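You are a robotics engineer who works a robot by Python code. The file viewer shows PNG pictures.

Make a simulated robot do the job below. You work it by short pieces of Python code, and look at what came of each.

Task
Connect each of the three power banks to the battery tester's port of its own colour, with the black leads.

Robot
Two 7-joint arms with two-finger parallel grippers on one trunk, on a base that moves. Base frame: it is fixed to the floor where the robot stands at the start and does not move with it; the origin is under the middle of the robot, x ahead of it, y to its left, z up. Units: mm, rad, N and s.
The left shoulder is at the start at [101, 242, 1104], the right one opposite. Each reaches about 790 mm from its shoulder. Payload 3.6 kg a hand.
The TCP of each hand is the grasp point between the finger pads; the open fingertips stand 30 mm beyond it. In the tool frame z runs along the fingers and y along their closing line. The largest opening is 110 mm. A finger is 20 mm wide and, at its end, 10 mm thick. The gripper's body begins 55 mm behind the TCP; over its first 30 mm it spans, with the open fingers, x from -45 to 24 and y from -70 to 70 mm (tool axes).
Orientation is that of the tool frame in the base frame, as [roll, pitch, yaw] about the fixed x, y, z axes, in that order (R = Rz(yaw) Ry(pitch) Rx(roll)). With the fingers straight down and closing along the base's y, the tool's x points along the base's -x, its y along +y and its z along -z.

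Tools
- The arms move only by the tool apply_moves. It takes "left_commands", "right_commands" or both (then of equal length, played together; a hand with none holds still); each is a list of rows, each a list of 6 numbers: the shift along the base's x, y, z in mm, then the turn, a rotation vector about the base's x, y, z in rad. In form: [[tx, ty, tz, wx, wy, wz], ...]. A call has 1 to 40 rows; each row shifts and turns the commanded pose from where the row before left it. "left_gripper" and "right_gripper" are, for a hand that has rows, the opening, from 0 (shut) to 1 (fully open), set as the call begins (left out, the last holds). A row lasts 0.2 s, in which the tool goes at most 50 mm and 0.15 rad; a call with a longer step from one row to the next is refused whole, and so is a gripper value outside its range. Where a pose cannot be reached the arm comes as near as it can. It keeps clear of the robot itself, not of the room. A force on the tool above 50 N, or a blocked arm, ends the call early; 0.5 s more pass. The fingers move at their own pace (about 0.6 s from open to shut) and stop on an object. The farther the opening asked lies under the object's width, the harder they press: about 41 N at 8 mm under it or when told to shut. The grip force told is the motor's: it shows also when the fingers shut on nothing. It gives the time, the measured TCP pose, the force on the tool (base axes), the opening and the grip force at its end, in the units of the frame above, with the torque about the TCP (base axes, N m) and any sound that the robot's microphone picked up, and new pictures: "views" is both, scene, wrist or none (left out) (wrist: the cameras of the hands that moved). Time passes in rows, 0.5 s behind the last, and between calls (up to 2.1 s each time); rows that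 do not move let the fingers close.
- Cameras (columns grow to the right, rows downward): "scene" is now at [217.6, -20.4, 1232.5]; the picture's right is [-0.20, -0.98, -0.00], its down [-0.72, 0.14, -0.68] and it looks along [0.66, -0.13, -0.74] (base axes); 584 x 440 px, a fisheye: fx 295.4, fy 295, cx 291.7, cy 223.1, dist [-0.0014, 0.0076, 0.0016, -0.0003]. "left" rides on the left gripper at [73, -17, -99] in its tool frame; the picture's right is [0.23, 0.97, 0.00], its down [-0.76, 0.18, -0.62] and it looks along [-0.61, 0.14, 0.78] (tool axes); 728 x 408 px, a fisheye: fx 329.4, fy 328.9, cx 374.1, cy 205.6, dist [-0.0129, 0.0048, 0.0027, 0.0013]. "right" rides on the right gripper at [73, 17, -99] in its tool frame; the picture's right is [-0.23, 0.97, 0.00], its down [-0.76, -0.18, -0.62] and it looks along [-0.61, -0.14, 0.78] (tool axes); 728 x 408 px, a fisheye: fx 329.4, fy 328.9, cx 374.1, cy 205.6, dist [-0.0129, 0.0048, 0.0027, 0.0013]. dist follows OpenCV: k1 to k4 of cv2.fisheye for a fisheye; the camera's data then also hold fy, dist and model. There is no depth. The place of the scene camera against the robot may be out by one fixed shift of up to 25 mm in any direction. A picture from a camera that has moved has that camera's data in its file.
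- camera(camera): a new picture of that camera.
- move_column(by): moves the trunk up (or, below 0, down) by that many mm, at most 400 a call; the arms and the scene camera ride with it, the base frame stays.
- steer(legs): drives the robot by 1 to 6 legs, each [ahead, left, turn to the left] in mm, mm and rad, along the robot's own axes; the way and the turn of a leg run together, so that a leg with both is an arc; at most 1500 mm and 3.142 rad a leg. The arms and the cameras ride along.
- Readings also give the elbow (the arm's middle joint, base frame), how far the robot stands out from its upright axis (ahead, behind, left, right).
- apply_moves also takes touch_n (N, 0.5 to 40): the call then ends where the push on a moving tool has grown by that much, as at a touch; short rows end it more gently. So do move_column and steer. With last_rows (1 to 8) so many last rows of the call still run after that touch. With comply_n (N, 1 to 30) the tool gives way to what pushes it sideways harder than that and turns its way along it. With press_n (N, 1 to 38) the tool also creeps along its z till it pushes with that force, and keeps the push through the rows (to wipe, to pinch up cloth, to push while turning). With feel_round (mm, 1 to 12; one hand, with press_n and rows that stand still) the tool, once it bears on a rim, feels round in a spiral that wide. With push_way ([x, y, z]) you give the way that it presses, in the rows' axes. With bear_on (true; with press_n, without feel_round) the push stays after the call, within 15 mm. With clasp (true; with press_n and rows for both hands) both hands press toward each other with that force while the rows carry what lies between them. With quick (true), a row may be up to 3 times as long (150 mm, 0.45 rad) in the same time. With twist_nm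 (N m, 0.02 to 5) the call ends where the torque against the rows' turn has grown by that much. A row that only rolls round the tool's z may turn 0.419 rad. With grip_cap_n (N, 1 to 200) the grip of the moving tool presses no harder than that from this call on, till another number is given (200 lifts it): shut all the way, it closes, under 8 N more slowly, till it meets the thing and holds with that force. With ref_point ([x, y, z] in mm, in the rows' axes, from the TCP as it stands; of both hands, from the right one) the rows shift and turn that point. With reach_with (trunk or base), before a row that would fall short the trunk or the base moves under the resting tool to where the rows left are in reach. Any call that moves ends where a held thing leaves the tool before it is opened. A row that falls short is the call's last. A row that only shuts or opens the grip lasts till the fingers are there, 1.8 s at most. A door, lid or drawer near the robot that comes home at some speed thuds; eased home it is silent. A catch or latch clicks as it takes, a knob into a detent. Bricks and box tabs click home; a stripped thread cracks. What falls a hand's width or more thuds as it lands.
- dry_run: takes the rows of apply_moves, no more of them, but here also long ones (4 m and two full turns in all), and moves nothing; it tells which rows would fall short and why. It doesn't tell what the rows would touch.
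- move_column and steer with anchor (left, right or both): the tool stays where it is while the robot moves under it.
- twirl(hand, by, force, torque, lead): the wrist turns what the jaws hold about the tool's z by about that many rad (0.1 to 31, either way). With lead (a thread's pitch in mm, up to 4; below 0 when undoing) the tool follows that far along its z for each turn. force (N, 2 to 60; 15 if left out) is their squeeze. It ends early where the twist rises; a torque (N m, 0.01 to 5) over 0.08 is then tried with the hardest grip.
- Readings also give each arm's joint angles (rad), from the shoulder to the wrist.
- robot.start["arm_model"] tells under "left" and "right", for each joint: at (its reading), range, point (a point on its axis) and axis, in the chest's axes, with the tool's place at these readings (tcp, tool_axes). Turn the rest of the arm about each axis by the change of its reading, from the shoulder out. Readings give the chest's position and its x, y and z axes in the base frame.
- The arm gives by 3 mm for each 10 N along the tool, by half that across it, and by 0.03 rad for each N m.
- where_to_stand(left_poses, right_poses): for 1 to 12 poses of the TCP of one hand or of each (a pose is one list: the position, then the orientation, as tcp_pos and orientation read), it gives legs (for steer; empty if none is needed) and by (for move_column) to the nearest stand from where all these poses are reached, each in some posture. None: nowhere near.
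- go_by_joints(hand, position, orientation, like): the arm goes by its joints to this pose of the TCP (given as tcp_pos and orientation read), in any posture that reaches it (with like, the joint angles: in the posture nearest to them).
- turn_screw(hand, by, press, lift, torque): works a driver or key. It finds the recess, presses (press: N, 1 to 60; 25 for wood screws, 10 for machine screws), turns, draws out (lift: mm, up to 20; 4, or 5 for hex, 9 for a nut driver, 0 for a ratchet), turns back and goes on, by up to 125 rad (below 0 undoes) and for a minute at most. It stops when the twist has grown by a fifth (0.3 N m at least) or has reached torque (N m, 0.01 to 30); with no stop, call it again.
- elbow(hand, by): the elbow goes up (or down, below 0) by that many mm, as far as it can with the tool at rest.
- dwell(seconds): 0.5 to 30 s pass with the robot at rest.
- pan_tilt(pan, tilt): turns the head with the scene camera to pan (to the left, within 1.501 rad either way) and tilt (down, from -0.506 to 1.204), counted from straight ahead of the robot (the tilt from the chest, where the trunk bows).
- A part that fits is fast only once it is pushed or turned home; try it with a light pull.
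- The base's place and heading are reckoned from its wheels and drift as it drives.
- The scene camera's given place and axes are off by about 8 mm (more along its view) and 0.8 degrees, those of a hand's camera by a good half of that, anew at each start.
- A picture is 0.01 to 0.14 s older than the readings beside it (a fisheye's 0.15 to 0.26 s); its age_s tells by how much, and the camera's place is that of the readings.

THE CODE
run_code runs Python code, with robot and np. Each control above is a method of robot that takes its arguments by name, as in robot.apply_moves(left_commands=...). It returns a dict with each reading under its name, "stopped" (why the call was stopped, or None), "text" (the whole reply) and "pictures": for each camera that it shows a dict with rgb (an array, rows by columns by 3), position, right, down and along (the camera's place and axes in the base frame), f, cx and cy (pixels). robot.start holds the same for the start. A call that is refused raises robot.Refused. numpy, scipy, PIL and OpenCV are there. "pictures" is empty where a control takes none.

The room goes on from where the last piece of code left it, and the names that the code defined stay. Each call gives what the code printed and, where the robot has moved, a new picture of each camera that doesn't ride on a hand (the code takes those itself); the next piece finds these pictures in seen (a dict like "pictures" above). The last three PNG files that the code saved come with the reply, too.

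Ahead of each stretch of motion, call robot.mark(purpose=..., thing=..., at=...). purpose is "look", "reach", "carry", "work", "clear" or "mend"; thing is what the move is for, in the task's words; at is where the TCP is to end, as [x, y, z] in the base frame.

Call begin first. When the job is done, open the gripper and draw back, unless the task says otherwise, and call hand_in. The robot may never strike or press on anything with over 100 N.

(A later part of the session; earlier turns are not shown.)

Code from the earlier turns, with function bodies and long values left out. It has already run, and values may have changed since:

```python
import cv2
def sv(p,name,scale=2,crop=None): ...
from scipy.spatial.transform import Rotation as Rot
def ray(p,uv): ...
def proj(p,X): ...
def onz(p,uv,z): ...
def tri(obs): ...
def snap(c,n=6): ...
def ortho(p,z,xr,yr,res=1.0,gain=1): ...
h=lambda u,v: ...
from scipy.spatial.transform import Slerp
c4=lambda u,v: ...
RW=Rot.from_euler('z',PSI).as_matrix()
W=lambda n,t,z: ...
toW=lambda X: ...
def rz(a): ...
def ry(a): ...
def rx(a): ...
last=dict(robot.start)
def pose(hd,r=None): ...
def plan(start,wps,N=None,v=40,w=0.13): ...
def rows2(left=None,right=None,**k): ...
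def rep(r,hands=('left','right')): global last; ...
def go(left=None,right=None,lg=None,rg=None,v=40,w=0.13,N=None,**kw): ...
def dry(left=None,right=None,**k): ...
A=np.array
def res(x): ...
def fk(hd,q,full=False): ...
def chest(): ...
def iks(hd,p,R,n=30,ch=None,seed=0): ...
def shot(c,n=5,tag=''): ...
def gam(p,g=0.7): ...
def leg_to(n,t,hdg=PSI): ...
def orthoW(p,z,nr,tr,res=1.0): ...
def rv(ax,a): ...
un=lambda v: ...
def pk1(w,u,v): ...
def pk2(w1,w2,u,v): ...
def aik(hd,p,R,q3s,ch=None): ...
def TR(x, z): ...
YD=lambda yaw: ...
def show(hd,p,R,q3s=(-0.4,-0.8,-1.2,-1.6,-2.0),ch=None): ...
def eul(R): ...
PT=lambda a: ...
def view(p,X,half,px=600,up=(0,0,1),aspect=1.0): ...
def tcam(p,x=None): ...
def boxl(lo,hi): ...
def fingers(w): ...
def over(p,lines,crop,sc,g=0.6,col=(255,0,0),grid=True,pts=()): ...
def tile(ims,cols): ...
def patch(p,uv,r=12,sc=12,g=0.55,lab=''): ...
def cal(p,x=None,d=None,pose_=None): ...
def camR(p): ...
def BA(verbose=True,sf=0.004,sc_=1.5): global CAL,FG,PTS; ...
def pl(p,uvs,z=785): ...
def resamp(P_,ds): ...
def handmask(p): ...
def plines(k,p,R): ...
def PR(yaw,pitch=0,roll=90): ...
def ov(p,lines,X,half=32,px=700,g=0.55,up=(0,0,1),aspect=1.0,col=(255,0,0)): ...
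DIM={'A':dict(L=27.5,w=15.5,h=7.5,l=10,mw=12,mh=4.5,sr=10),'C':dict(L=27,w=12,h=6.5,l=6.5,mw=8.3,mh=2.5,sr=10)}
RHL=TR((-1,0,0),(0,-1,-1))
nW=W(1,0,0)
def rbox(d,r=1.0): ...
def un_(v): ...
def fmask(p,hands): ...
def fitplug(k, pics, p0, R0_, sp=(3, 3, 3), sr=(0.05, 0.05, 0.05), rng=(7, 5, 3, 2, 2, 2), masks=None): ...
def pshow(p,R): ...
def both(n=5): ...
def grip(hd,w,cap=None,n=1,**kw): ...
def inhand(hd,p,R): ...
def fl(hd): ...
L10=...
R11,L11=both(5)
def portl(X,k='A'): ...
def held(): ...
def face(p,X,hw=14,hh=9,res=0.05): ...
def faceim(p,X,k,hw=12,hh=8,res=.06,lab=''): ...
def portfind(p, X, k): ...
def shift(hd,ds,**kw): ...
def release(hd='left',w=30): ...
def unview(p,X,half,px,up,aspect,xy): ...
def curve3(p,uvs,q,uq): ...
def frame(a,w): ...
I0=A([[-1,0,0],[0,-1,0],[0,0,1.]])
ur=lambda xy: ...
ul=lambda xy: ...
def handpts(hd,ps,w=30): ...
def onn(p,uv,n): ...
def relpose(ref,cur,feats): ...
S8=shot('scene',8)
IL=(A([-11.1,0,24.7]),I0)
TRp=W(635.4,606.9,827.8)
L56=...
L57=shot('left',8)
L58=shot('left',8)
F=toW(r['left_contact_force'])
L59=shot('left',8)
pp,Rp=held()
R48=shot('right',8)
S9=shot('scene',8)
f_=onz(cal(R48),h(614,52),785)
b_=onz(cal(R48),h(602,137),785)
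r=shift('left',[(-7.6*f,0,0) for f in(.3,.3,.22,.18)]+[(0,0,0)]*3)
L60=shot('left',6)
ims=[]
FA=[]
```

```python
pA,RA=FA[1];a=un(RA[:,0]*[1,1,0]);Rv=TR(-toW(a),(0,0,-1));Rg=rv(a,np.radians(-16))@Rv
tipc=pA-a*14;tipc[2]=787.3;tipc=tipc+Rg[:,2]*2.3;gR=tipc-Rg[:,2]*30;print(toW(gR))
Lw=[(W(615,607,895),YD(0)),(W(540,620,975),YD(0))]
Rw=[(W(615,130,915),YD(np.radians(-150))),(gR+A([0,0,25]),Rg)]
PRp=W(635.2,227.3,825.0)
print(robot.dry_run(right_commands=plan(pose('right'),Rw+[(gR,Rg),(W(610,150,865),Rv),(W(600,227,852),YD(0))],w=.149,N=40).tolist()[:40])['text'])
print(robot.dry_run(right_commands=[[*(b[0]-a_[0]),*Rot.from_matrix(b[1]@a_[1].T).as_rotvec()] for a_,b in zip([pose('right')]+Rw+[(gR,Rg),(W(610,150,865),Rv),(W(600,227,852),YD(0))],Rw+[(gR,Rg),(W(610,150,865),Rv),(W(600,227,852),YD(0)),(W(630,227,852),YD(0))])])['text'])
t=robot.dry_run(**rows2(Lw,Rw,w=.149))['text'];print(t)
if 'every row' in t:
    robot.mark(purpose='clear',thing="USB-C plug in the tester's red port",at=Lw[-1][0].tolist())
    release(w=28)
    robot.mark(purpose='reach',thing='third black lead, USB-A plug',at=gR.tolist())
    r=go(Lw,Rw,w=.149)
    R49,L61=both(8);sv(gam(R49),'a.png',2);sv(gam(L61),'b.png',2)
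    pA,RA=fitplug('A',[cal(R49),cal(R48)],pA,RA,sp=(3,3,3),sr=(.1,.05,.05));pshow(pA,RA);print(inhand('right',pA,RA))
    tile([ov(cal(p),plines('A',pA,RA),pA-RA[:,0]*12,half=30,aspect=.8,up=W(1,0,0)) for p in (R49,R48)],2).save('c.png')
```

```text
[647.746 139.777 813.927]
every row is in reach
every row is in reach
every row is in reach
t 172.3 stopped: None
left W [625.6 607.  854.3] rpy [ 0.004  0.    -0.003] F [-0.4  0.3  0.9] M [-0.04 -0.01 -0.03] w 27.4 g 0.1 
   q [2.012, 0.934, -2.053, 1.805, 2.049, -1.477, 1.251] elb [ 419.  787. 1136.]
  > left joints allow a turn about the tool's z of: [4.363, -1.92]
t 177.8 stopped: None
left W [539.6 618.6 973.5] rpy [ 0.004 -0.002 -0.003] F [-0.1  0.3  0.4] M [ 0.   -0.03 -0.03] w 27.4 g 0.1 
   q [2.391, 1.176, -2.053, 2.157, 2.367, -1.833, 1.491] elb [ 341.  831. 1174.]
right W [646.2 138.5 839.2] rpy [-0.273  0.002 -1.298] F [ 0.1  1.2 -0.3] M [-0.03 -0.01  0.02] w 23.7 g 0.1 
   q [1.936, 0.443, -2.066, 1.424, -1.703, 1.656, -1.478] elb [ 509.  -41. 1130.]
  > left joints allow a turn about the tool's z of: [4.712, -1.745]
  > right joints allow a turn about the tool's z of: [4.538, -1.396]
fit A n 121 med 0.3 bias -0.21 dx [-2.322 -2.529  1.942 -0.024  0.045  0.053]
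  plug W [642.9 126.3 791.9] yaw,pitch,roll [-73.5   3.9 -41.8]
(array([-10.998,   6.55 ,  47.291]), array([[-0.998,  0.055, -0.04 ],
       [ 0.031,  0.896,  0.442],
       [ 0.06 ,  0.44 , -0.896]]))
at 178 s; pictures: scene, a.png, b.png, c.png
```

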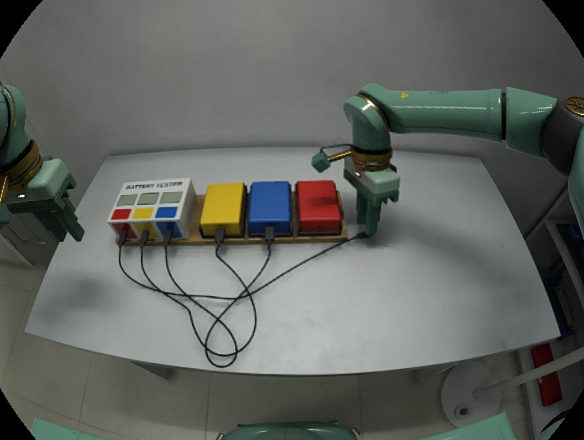

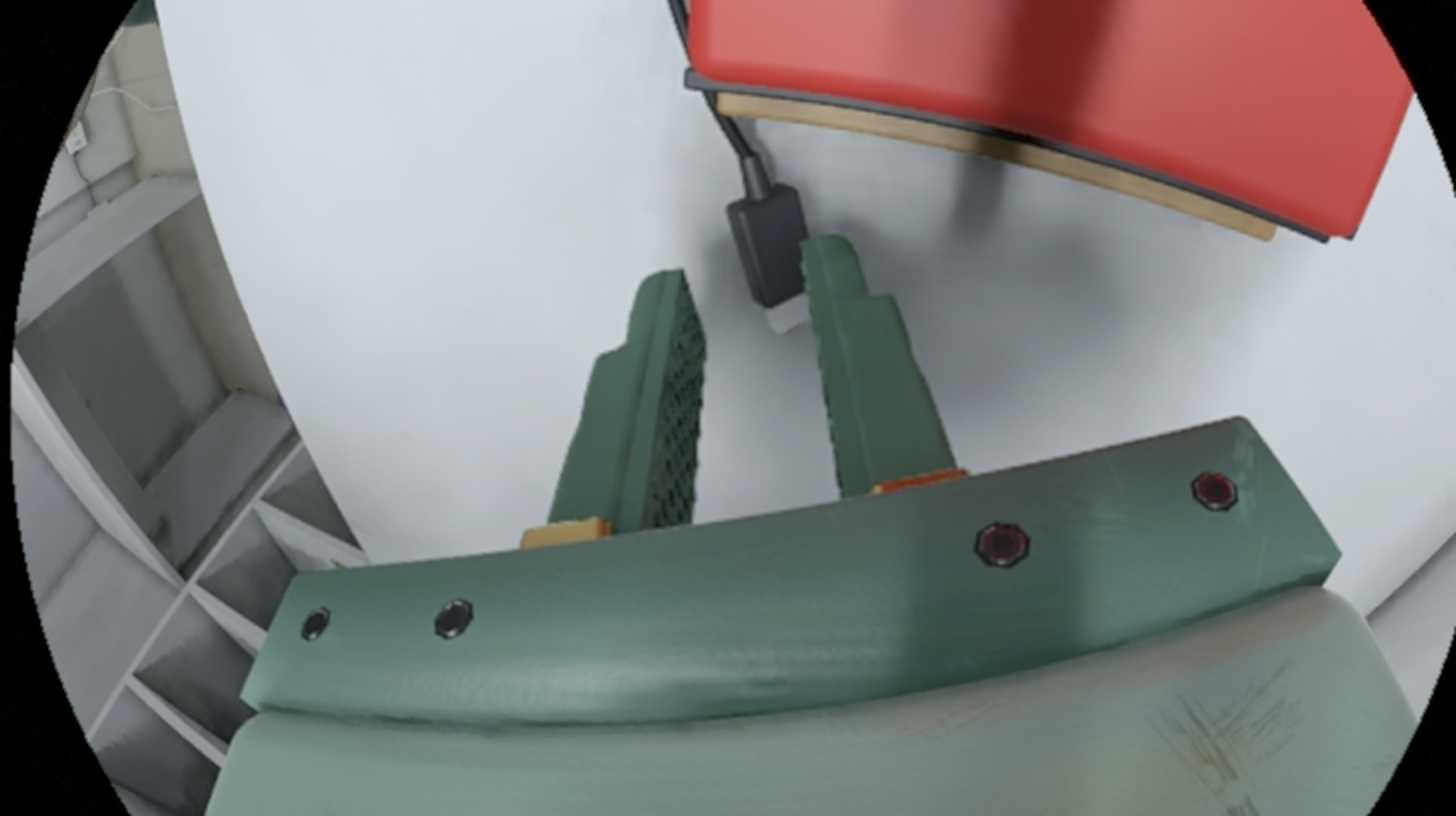

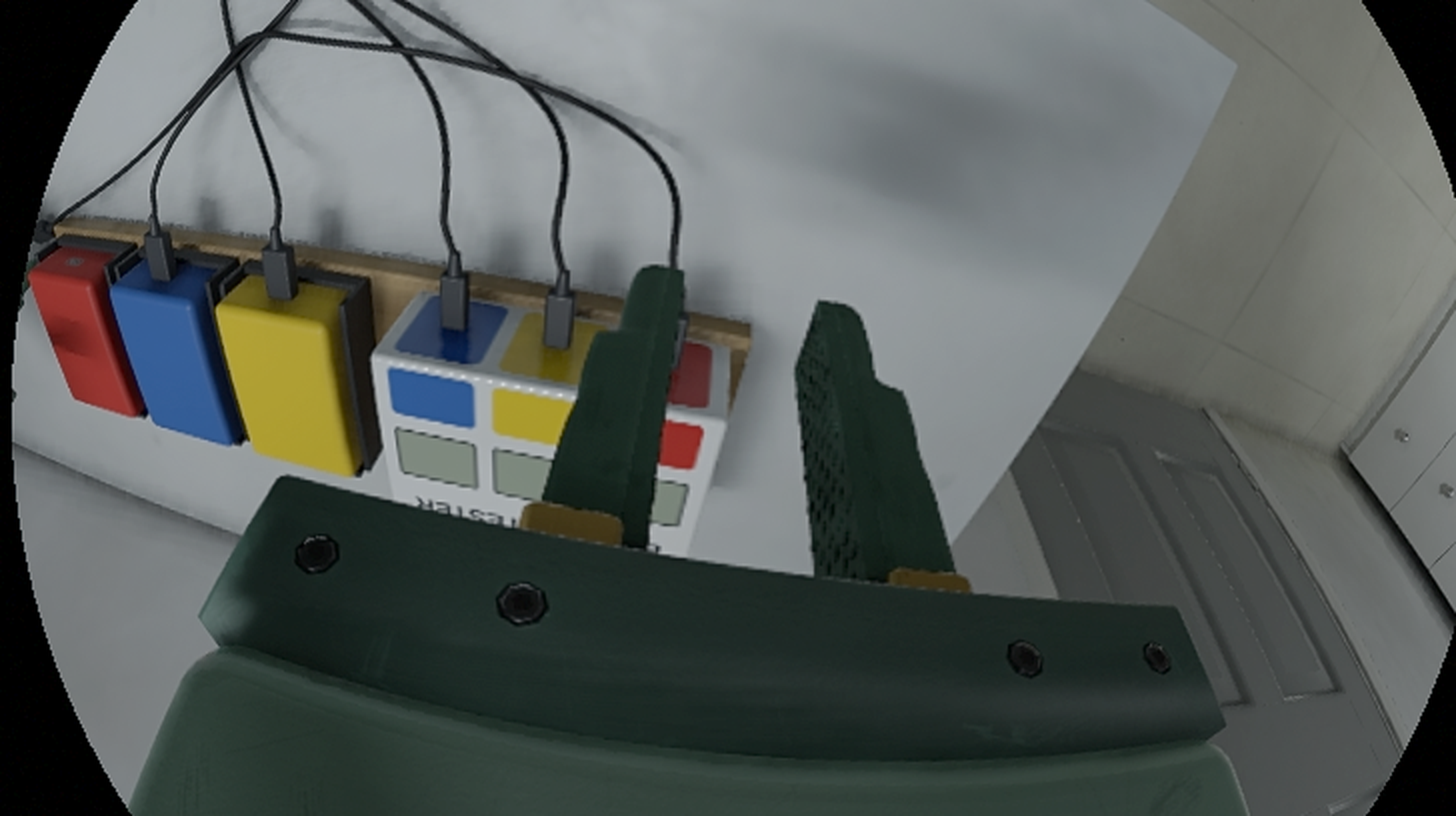

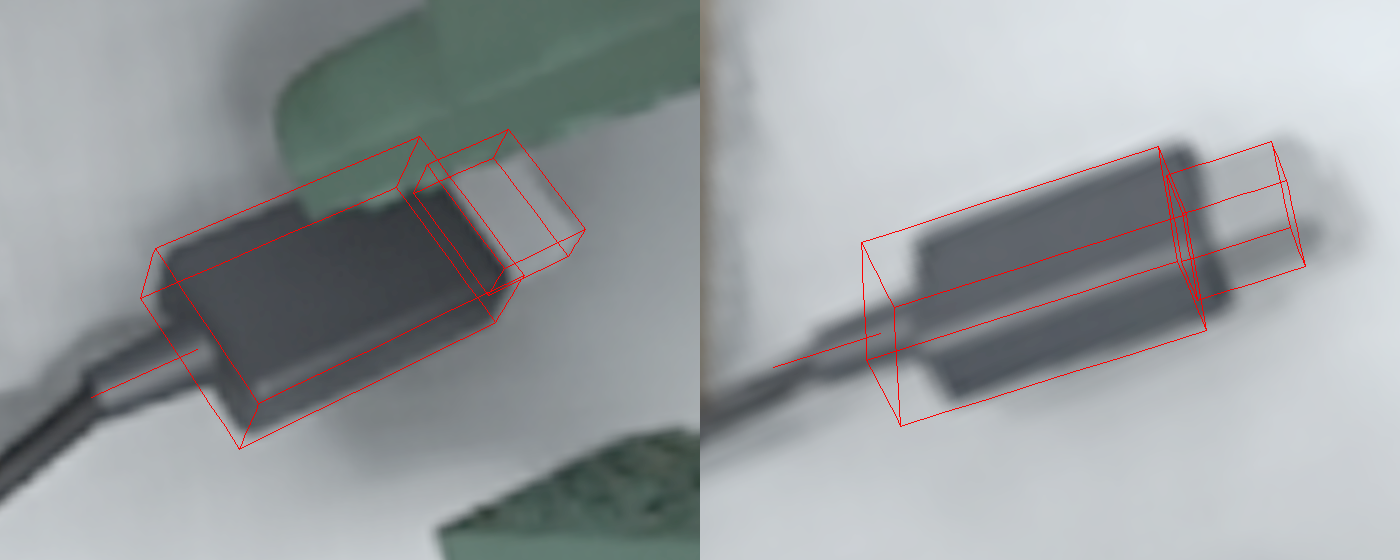

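```python
DIM['A'].update(L=27,w=15.6,h=7.8);rbox.__defaults__=(1.4,)
p0=FA[1][0].copy();p0[2]=787.5
pA,RA=fitplug('A',[cal(R49),cal(R48)],p0,PR(-74,0,-42),sp=(3,.6,.6),sr=(.1,.01,.01));pshow(pA,RA)
pA,RA=fitplug('A',[cal(R49)],pA,RA,sp=(3,.6,.6),sr=(.1,.01,.01));pshow(pA,RA)
tile([ov(cal(p),plines('A',pA,RA),pA-RA[:,0]*12,half=30,aspect=.8,up=W(1,0,0)) for p in (R49,R48)],2).save('a.png')
tipc=pA-a*14;tipc[2]=787.3;tipc=tipc+Rg[:,2]*2.3;gR=tipc-Rg[:,2]*30;d=toW(gR-pose('right')[0]);print(d)
if np.abs(d[:2]).max()<5:
    r=shift('right',[(d[0]/2,d[1]/2,-5)]*2+[(0,0,-5)]*2+[(0,0,-2)]+[(0,0,-1)]*6,touch_n=3)
    R50=shot('right',8)
    pA2,RA2=fitplug('A',[cal(R50)],pA,RA,sp=(3,1,1),sr=(.1,.01,.01));pshow(pA2,RA2);print(inhand('right',pA2,RA2))
    tile([ov(cal(R50),plines('A',pA2,RA2)*k,pA-RA[:,0]*12,half=30,aspect=.8,up=a) for k in (0,1)],2).save('c.png')
```

```text
fit A n 106 med 0.3 bias 0.09 dx [-0.371  0.911 -0.102  0.123 -0.003  0.001]
  plug W [644.7 124.7 786.8] yaw,pitch,roll [-73.8  -0.1 -34.9]
fit A n 43 med 0.57 bias 0.2 dx [ 0.337 -2.207 -0.523  0.028 -0.005  0.012]
  plug W [642.8 123.8 787.6] yaw,pitch,roll [-73.1   0.  -33.3]
[  0.107   0.882 -25.273]
t 180.3 stopped: stopped in row 10 (right hand): the force on the tool changed by as much as was asked; the commanded pose now lies on the row's line, as far along as the tool got
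right W [647.4 140.7 815.9] rpy [-0.271  0.002 -1.298] F [ 0.7 -0.4  1.9] M [-0.03 -0.04  0.01] w 23.7 g 0.4 
   q [1.883, 0.426, -2.07, 1.393, -1.716, 1.616, -1.466] elb [ 513.  -36. 1116.]
  > right joints allow a turn about the tool's z of: [4.538, -1.396]
  > stopped in row 10 (right hand): the force on the tool changed by as much as was asked; the commanded pose now lies on the row's line, as far along as the tool got
fit A n 77 med 0.7 bias 0.51 dx [-0.525 -0.868  0.965 -0.113 -0.     0.002]
  plug W [642.4 124.3 788.9] yaw,pitch,roll [-73.    0.1 -39.8]
(array([-14.525,  -1.646,  28.411]), array([[-1.   ,  0.017,  0.015],
       [ 0.022,  0.911,  0.411],
       [-0.006,  0.411, -0.911]]))
at 180 s; pictures: scene, a.png, c.png
```

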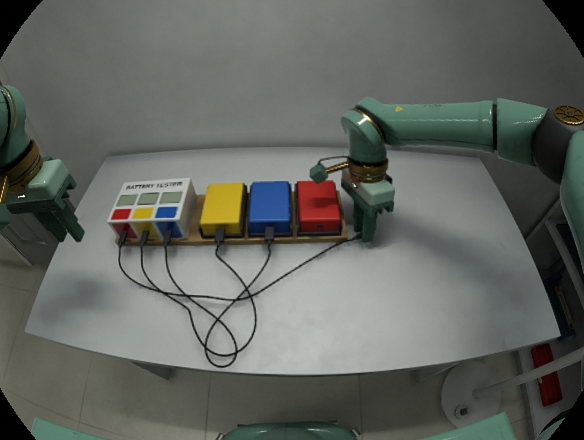

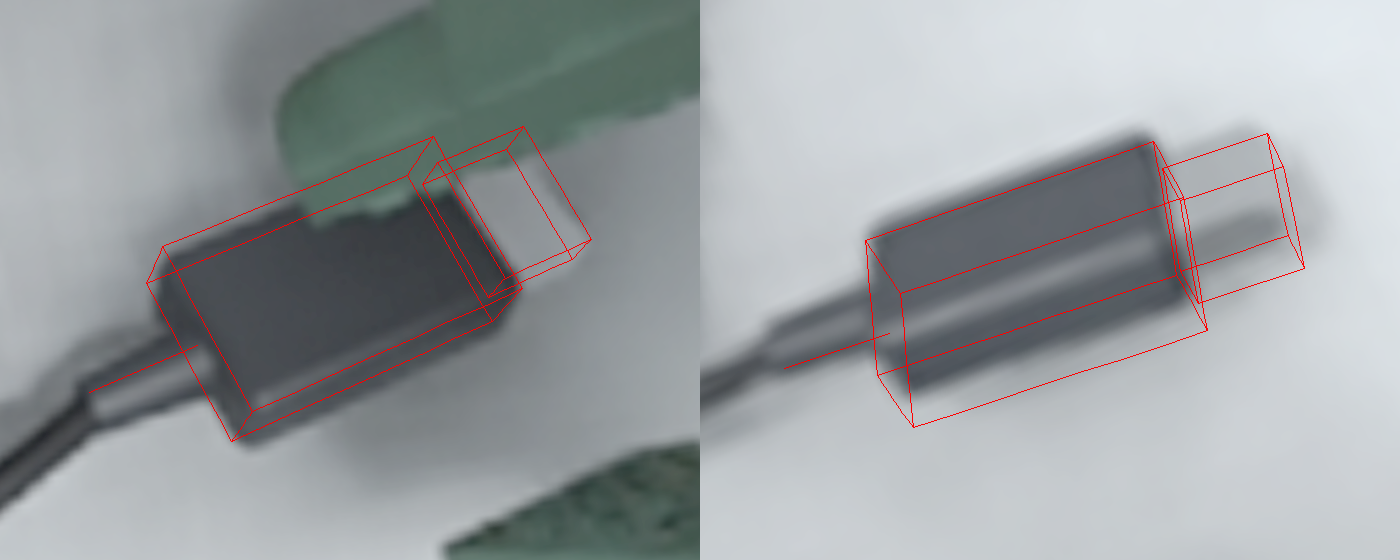

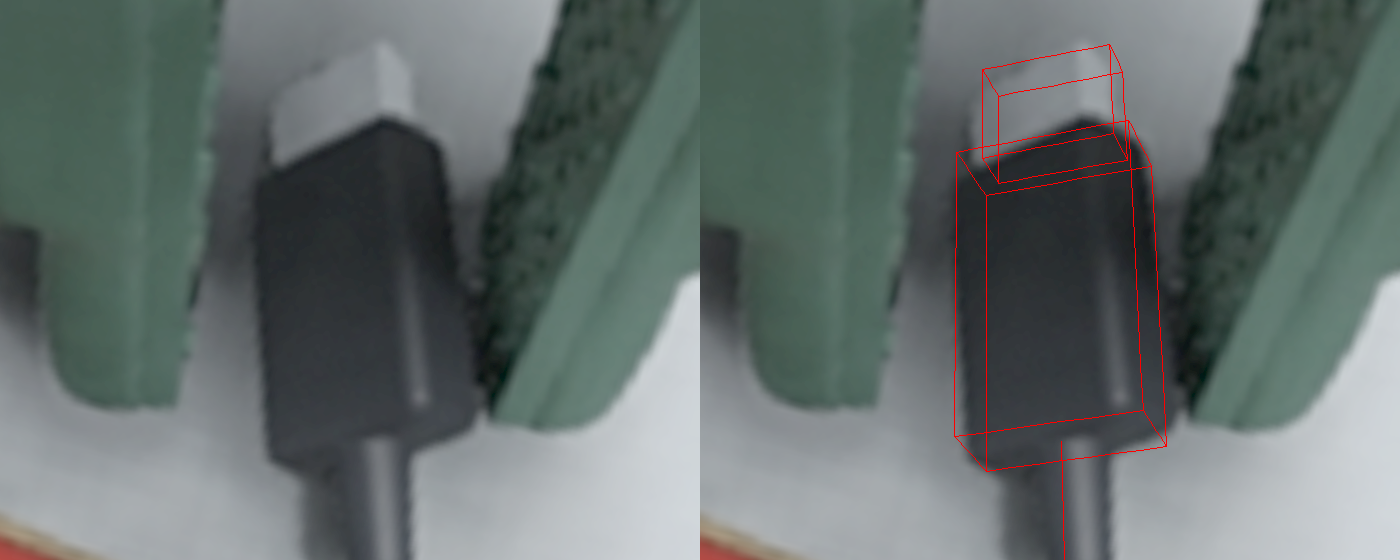

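```python
R51=shot('right',10);ims=[]
for p in (R49,R51):
  for ro in (-42,-52,-62):
    q,Q=fitplug('A',[cal(p)],pA2 if p is R51 else pA,PR(-73.5,0,ro),sp=(3,1.5,1.5),sr=(.003,.03,.03),rng=(5,3,2,2));pshow(q,Q)
    ims.append(ov(cal(p),plines('A',q,Q),q-Q[:,0]*12,half=18,px=460,aspect=1.25,up=a))
tile(ims,3).save('c.png')
```

```text
fit A n 79 med 0.39 bias 0.33 dx [-1.383 -2.146  2.191 -0.     0.001  0.008]
  plug W [642.3 125.1 790.7] yaw,pitch,roll [-73.2   0.3 -42. ]
fit A n 64 med 0.2 bias 0.2 dx [-1.167 -2.106  1.053  0.    -0.014  0.007]
  plug W [642.  124.8 790. ] yaw,pitch,roll [-72.6  -0.2 -52. ]
fit A n 57 med 0.85 bias 0.66 dx [-0.716 -1.882  0.192  0.     0.032 -0.038]
  plug W [641.9 124.3 789.4] yaw,pitch,roll [-76.1  -1.1 -62. ]
fit A n 91 med 0.59 bias 0.47 dx [-1.426 -0.478  2.458 -0.    -0.004  0.031]
  plug W [643.3 126.  791.1] yaw,pitch,roll [-72.   1. -42.]
fit A n 98 med 0.41 bias 0.31 dx [-2.039 -1.21   3.264 -0.    -0.016  0.036]
  plug W [643.6 126.8 791.9] yaw,pitch,roll [-71.5   1.1 -52. ]
fit A n 94 med 0.49 bias 0.47 dx [-2.515 -2.303  3.744  0.    -0.027  0.018]
  plug W [643.8 127.3 792.7] yaw,pitch,roll [-71.6   0.2 -62. ]
at 180 s; pictures: c.png
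```

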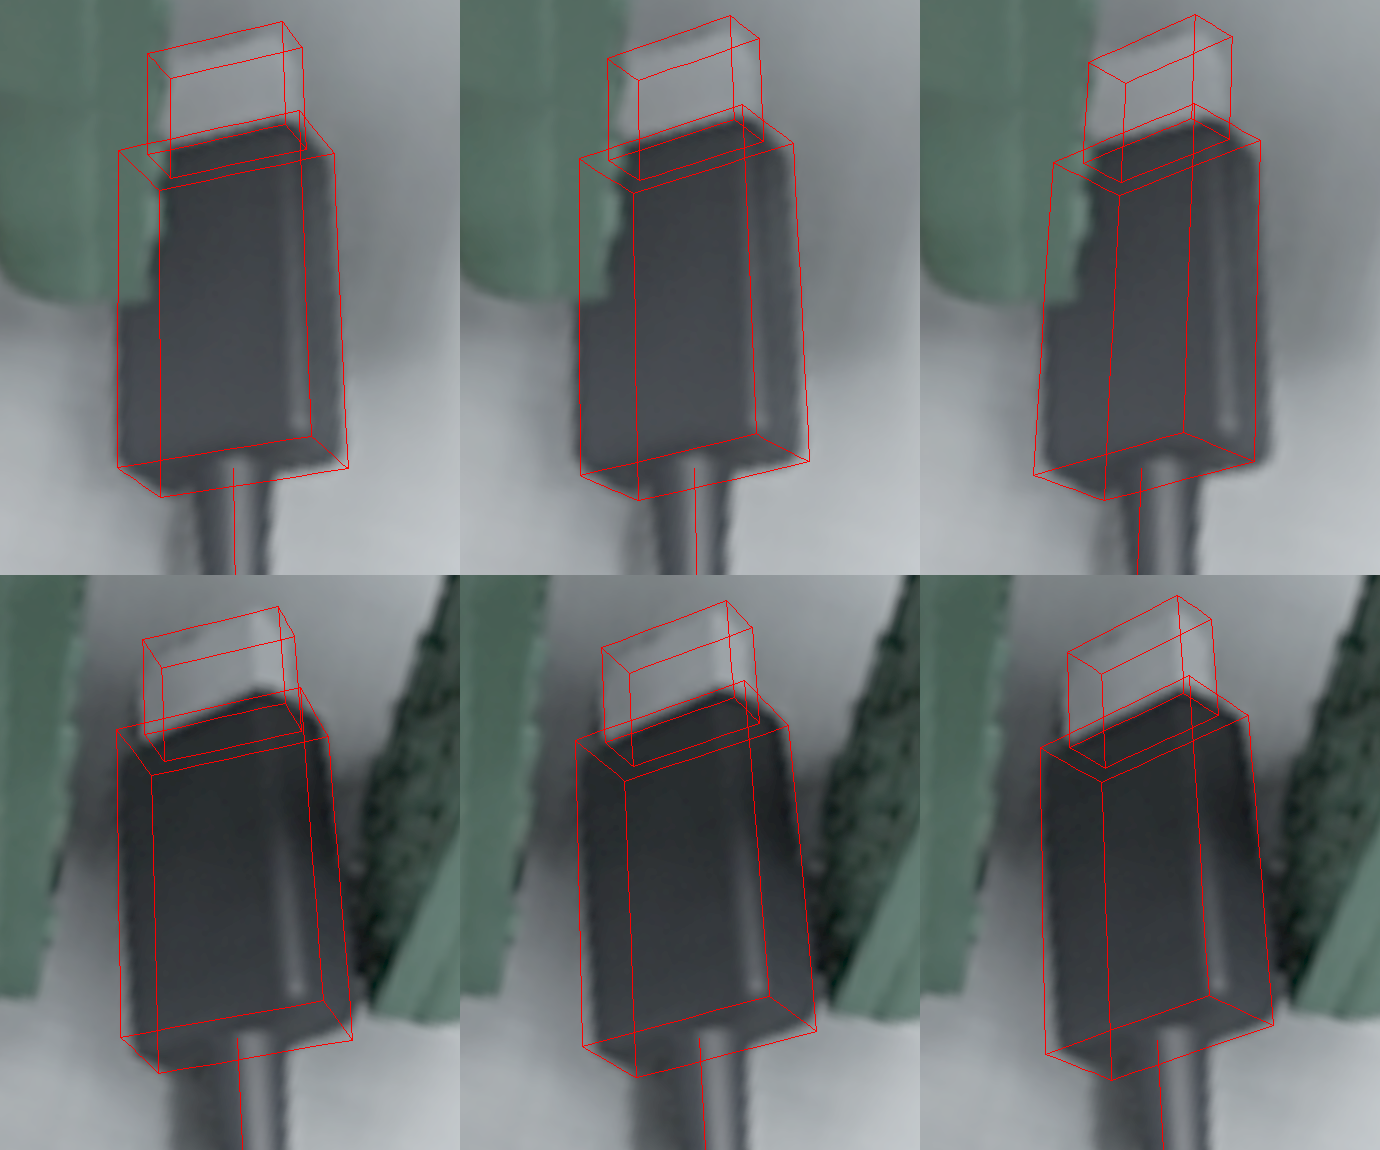

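```python
d=np.cross([0,0,1],a)*-1.2+A([0,0,-.6])
r=rep(robot.apply_moves(right_commands=[[*d,0,0,0]]+[[0]*6]*6,right_gripper=0,grip_cap_n=6),['right'])
R52=shot('right',8)
def rollfit(p,x0,z0,rolls,px=350):
    ims=[];q=tcam(p);q['hands']=[((np.zeros(3),np.eye(3)),p['w'])];out=[]
    for ro in rolls:
        c,C=fitplug('A',[q],A([x0,0,z0]),I0@rx(np.radians(ro)),sp=(3,.5,.5),sr=(.003,.02,.01),rng=(5,3,2,2));out.append((c,C));print(ro,c.round(1))
    X=out[0][0]+[12,0,0]
    ims=[ov(q,ls,X,half=15,px=px,aspect=1.5,up=(-1,0,0)) for ls in [[]]+[plines('A',*o) for o in out]]
    tile(ims,len(ims)).save('c.png');return out
o=rollfit(R52,-14,28,(-28,-38,-48))
```

```text
t 181.8 stopped: None
right W [644.5 140.1 814.4] rpy [-0.276  0.001 -1.297] F [-1.2 -0.5 -0.1] M [0.   0.04 0.04] w 8.4 g 8.7 
   q [1.885, 0.429, -2.072, 1.401, -1.716, 1.62, -1.466] elb [ 515.  -38. 1119.]
  > right joints allow a turn about the tool's z of: [4.538, -1.396]
fit A n 13 med 0.43 bias 0.18 dx [-0.682 -0.077 -0.064 -0.     0.    -0.   ]
-28 [-13.3   0.1  28. ]
fit A n 16 med 0.44 bias 0.39 dx [-0.865 -0.028 -0.082  0.    -0.001  0.   ]
-38 [-13.1   0.1  28. ]
fit A n 19 med 0.65 bias 0.57 dx [-0.384 -0.062 -0.244 -0.    -0.003  0.001]
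-48 [-13.6   0.2  27.9]
at 182 s; pictures: scene, c.png
```

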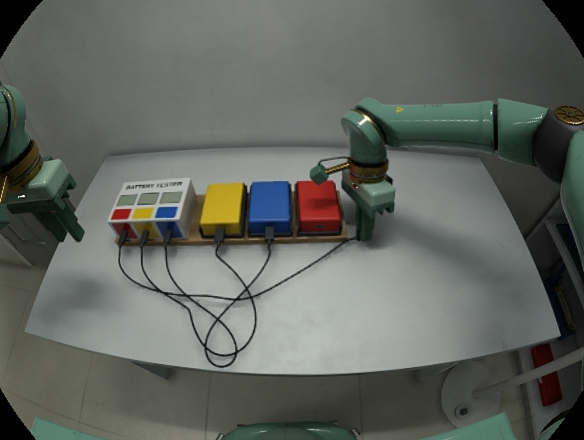

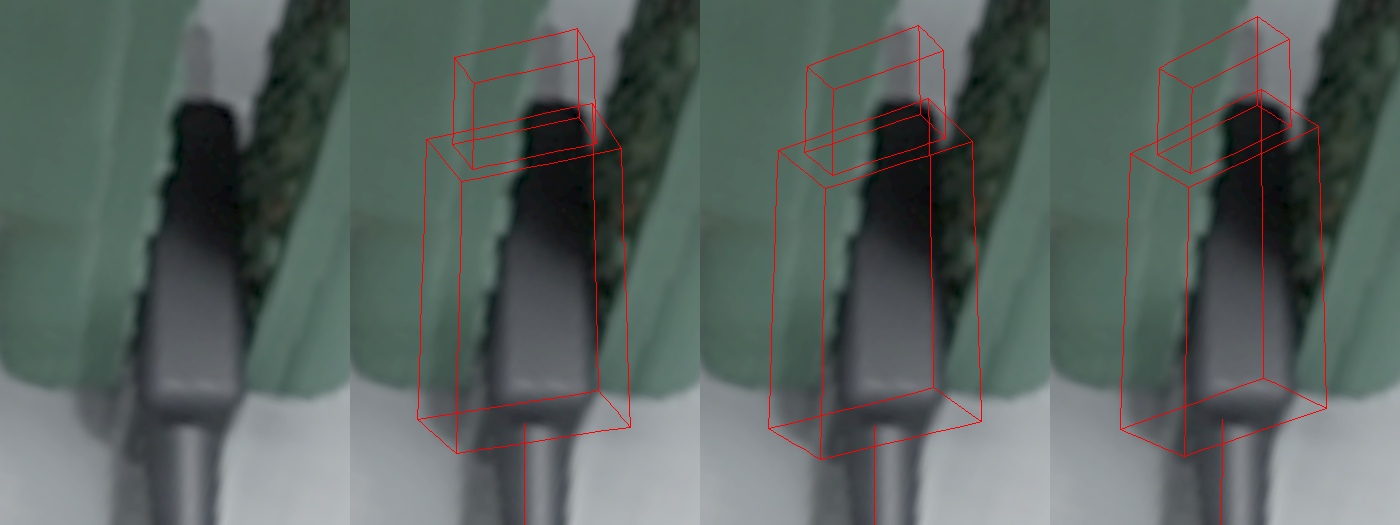

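```python
pr_,Rr_=pose('right');tc=pr_+Rr_[:,2]*30
Rn=YD(np.radians(-65));tn=W(603,150,786)
robot.mark(purpose='mend',thing='third black lead, USB-A plug: shift the grip to its rear end',at=(tn+A([0,0,27])).tolist())
r=go(None,[(W(630,143,824),Slerp([0,1],Rot.from_matrix([Rr_,Rn]))(.5).as_matrix()),(tn+A([0,0,33]),Rn)],v=15,grip_cap_n=15)
r=shift('right',[(0,0,-1.2)]*9,touch_n=2.5)
R53=shot('right',8);o=rollfit(R53,-14,26,(-90,),px=450)
```

```text
t 183.2 stopped: None
right W [605.8 149.8 819.6] rpy [-0.001  0.007 -1.141] F [ 0.1  0.1 -0.5] M [ 0.04 -0.01 -0.02] w 7.7 g 28.2 
   q [1.927, 0.613, -2.049, 1.852, -1.958, 1.358, -1.166] elb [ 488.  -91. 1128.]
  > right joints allow a turn about the tool's z of: [4.712, -1.92]
t 184.7 stopped: stopped in row 5 (right hand): the force on the tool changed by as much as was asked; the commanded pose now lies on the row's line, as far along as the tool got
right W [605.  149.5 815.4] rpy [-0.002  0.007 -1.141] F [0.  0.  1.8] M [ 0.02 -0.   -0.02] w 7.7 g 28.5 
   q [1.916, 0.609, -2.051, 1.848, -1.963, 1.351, -1.161] elb [ 488.  -88. 1122.]
  > right joints allow a turn about the tool's z of: [4.712, -1.92]
  > stopped in row 5 (right hand): the force on the tool changed by as much as was asked; the commanded pose now lies on the row's line, as far along as the tool got
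fit A n 18 med 0.42 bias 0.42 dx [-1.671  0.069  0.081  0.    -0.011  0.   ]
-90 [-12.3  -0.1  25.9]
at 185 s; pictures: scene, c.png
```

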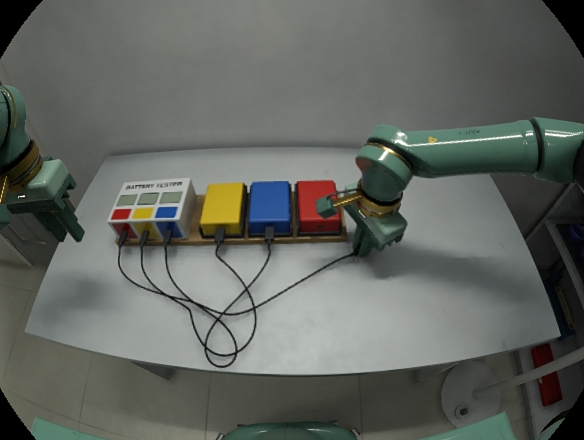

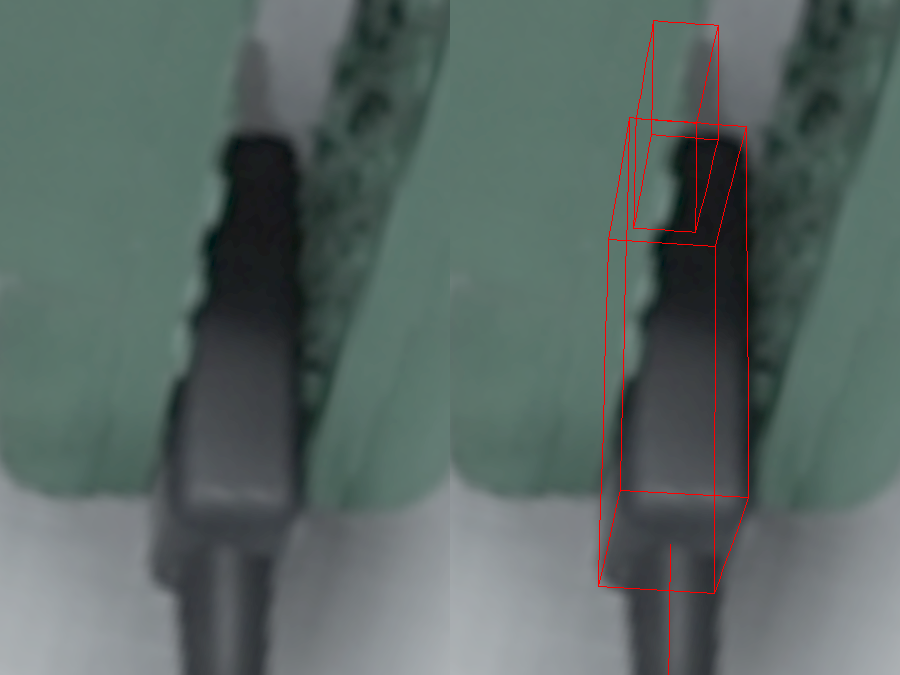

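```python
a=-Rn[:,0];d=-a*19+A([0,0,-2.2])
r=rep(robot.apply_moves(right_commands=[[0]*6]*2+[[*(d*f),0,0,0] for f in(.2,.35,.3,.15)],right_gripper=21/110),['right'])
R54=shot('right',8);o=rollfit(R54,-32.3,25.2,(-90,-70,-55))
```

```text
t 186.5 stopped: None
right W [597.  165.7 811.4] rpy [-0.002  0.007 -1.141] F [0.1 0.5 0.4] M [-0.   -0.02  0.  ] w 20.5 g 0.0 
   q [1.902, 0.572, -2.042, 1.861, -1.979, 1.353, -1.107] elb [ 495.  -76. 1115.]
  > right joints allow a turn about the tool's z of: [4.712, -1.92]
fit A n 67 med 0.53 bias -0.1 dx [-2.705  0.203  2.07   0.    -0.005  0.   ]
-90 [-29.6  -2.1  25. ]
fit A n 43 med 0.73 bias 0.2 dx [-2.311  0.24   0.511  0.    -0.007  0.002]
-70 [-30.   -0.6  25.1]
fit A n 43 med 0.86 bias -0.09 dx [-1.869 -0.135 -0.065 -0.    -0.015  0.004]
-55 [-30.4   0.1  25.3]
at 187 s; pictures: scene, c.png
```

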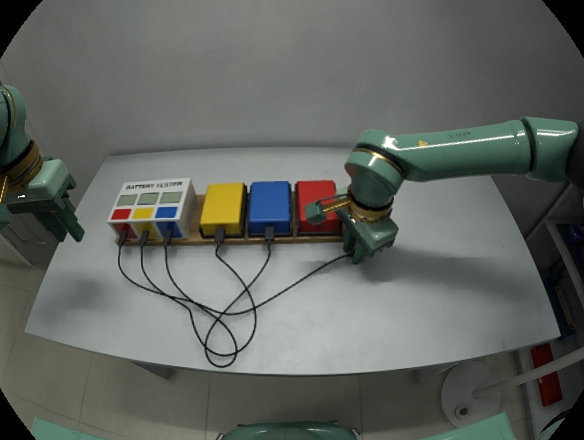

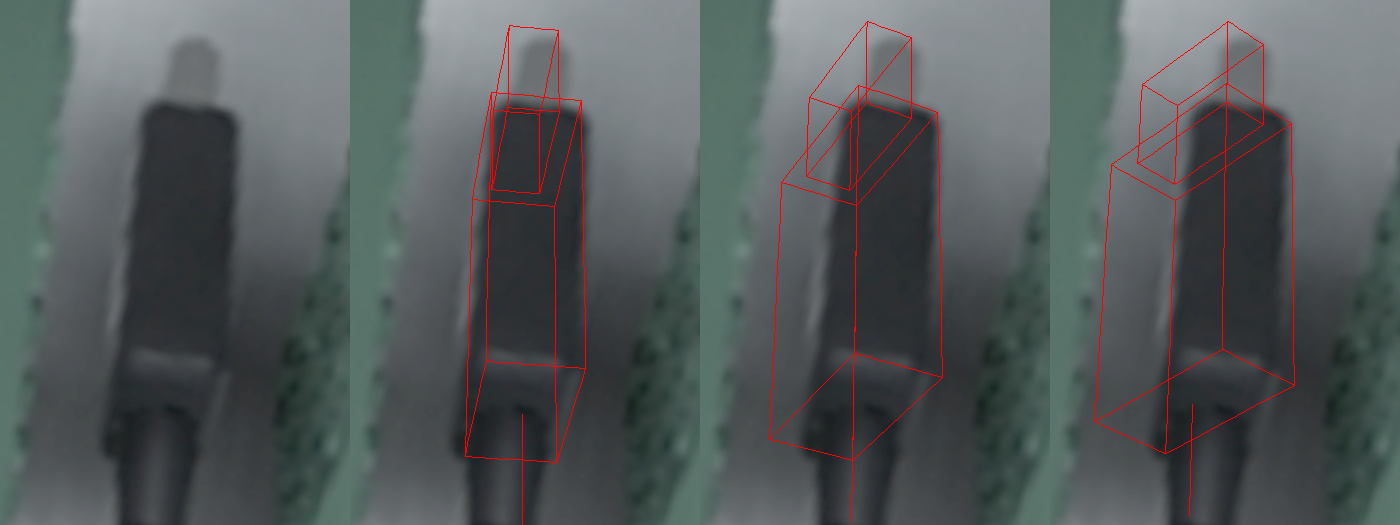

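```python
d=Rn@A([2.0,-1.4,0])
r=rep(robot.apply_moves(right_commands=[[*d,0,0,0]]+[[0]*6]*4,right_gripper=0,grip_cap_n=22),['right'])
R55=shot('right',8);o=rollfit(R55,-32,24.7,(-90,))
IH=(A([-31.8,0,24.7]),I0@rx(np.radians(-90)));print(IH[1])
if IH[1][2,1]>0: IH=(IH[0],I0@rx(np.radians(90)))
H=W(555,285,900);RpH=RW@rx(np.radians(135));RRh=RpH@IH[1].T;Rh=(H-RRh@IH[0],RRh);print(toW(RRh.T))
Lst=(H-11*nW-RHL[:,2]*(23+60),RHL)
Rw=[(W(575,180,870),YD(np.radians(-45))),Rh]
t=robot.dry_run(**rows2([Lst],Rw))['text'];print(t)
if 'every row' in t and 7<last['right_width']<9:
    robot.mark(purpose='carry',thing='third black lead, USB-A plug',at=Rh[0].tolist())
    r=go([Lst],Rw,lg=32)
    R56,L62=both(8);tp_,tR_=pose('right')
    pp,Rp=fitplug('A',[cal(L62)],tp_+tR_@IH[0],tR_@IH[1],sp=(2,2,1),sr=(.003,.003,.05));print(inhand('left',pp,Rp),inhand('right',pp,Rp))
    tile([ov(cal(p),plines('A',pp,Rp)+fl('right'),pp-Rp[:,0]*16,half=32,aspect=.8,up=-Rp[:,2] if p is R56 else Rp[:,1]) for p in (R56,L62)],2).save('a.png');sv(gam(L62),'b.png',2)
```

```text
t 187.6 stopped: None
right W [595.2 168.2 812.3] rpy [ 0.001  0.004 -1.141] F [-0.2 -0.5 -0.2] M [-0.01  0.03 -0.01] w 8.0 g 27.1 
   q [1.904, 0.571, -2.04, 1.873, -1.986, 1.354, -1.091] elb [ 495.  -77. 1123.]
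  > right joints allow a turn about the tool's z of: [4.712, -1.92]
fit A n 26 med 0.3 bias 0.18 dx [ 0.992  0.159  0.825  0.    -0.002  0.   ]
-90 [-33.   -0.8  24.5]
[[-1.  0.  0.]
 [ 0. -0. -1.]
 [ 0. -1.  0.]]
[[-1.     0.     0.   ]
 [-0.     0.707  0.707]
 [ 0.     0.707 -0.707]]
every row is in reach
t 191.0 stopped: None
left W [544.  343.6 959.6] rpy [-0.785  0.    -0.002] F [-0.2 -0.7 -1. ] M [0.   0.   0.01] w 31.6 g 0.1 
   q [1.918, 0.782, -1.758, 2.154, 2.035, -0.791, 1.435] elb [ 456.  751. 1133.]
right W [522.3 265.2 917.2] rpy [ 0.787 -0.005 -0.005] F [-0.4 -1.1  1.3] M [-0.01  0.05 -0.03] w 8.0 g 28.0 
   q [1.791, 0.84, -1.766, 2.238, -1.717, 0.747, -2.016] elb [ 449. -144. 1099.]
  > left joints allow a turn about the tool's z of: [4.712, -2.443]
  > right joints allow a turn about the tool's z of: [5.934, -0.873]
fit A n 45 med 0.3 bias 0.21 dx [ 1.361  1.989 -0.302 -0.    -0.     0.009]
(array([-11.653,  -3.039,  85.077]), array([[-1.   ,  0.015, -0.001],
       [-0.015, -1.   ,  0.   ],
       [-0.001,  0.   ,  1.   ]])) (array([-33.161,   0.302,  22.711]), array([[-1.   ,  0.009,  0.   ],
       [-0.   ,  0.   , -1.   ],
       [-0.009, -1.   , -0.   ]]))
at 191 s; pictures: scene, c.png, a.png, b.png
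```

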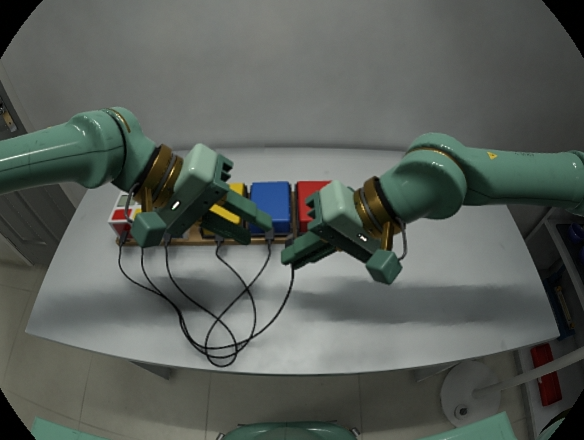

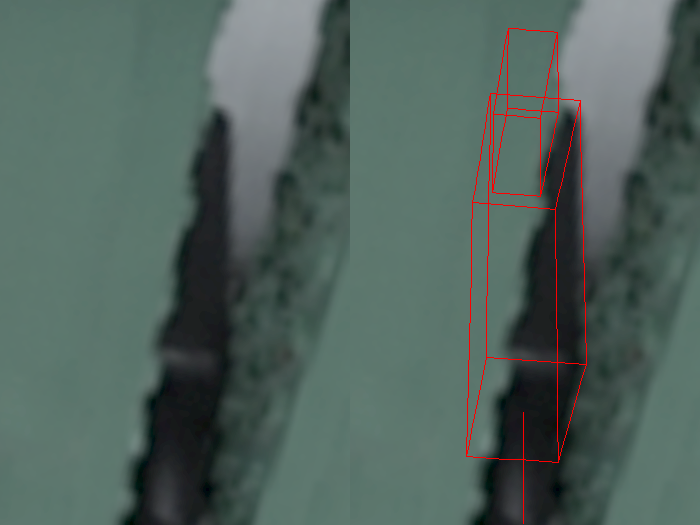

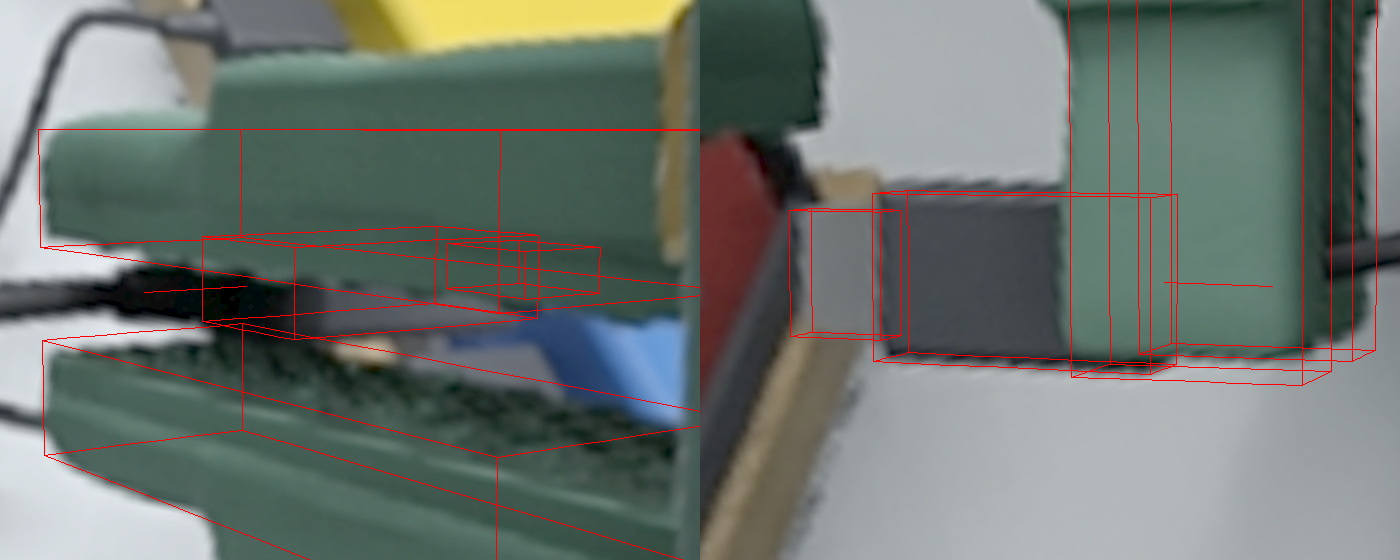

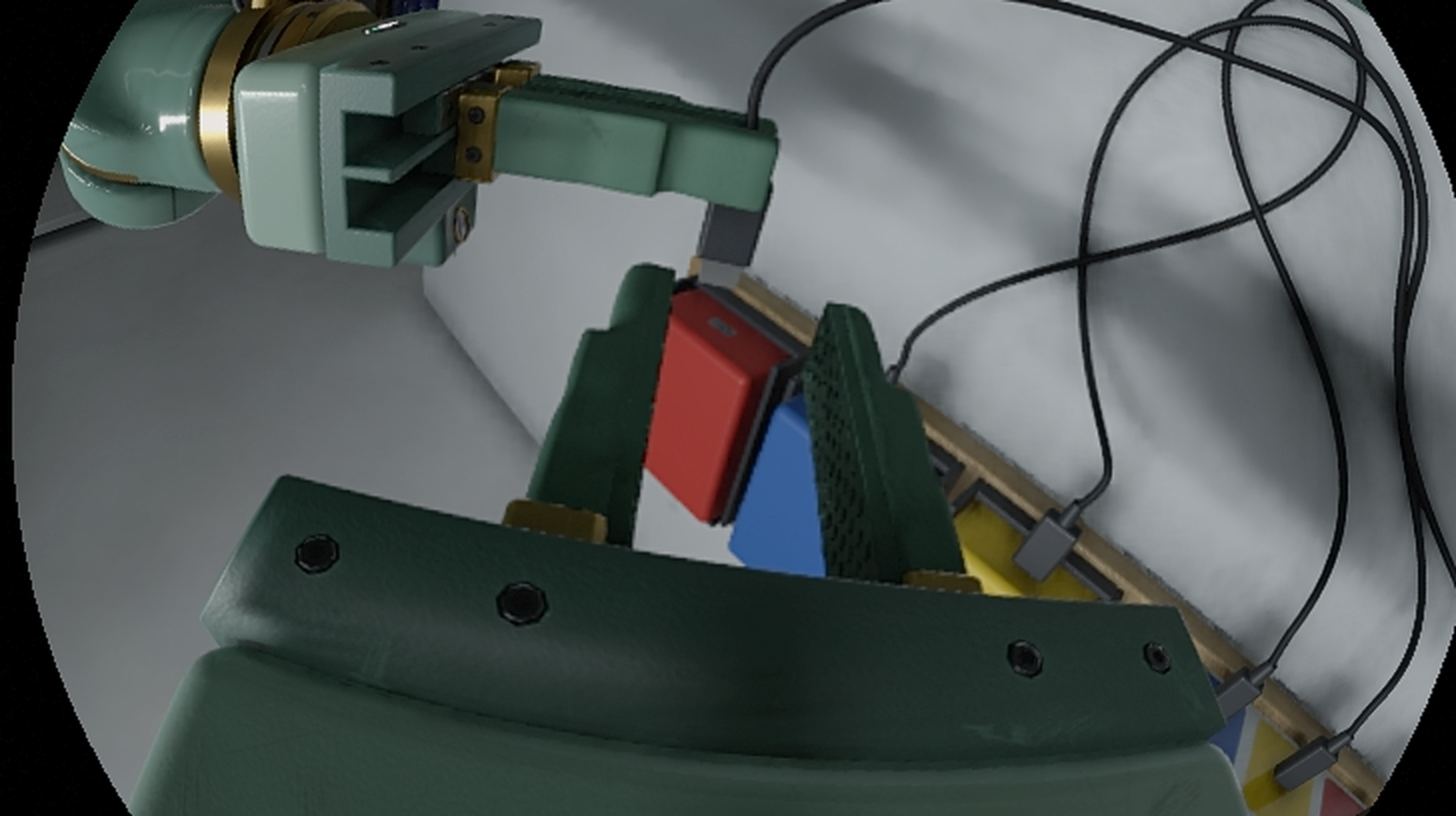

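```python
RLg=Rp@I0.T;Lg=(pp-RLg@A([-10.8,0,25.5]),RLg)
t=robot.dry_run(**rows2([Lg],None,v=18))['text'];print(t)
if 'every row' in t:
    robot.mark(purpose='reach',thing='third black lead, USB-A plug (pass to the left hand)',at=Lg[0].tolist())
    r=go([Lg],None,v=18)
    R57,L63=both(6);print(inhand('left',pp,Rp)[0],inhand('left',*pose('right'))[0])
    tile([ov(tcam(p),plines('A',A([-11,0,23.5]),I0),A([3,0,23.]),half=28,aspect=.7,up=(0,-1,0)) for p in (L63,L10,L11)]+[ov(cal(R57),[],pp-Rp[:,0]*10,half=28,aspect=.7,up=-Rp[:,2])],2).save('c.png')
```

```text
every row is in reach
t 192.5 stopped: None
left W [543.5 299.5 919.1] rpy [-0.786 -0.015 -0.013] F [ 0.7 -0.6 -0.2] M [-0.    0.01  0.01] w 31.6 g 0.0 
   q [1.874, 0.618, -1.831, 2.093, 1.819, -0.665, 1.538] elb [ 483.  708. 1120.]
  > left joints allow a turn about the tool's z of: [4.712, -2.443]
[-12.025  -0.208  25.305] [ 21.066 -23.4    25.508]
at 193 s; pictures: scene, c.png
```

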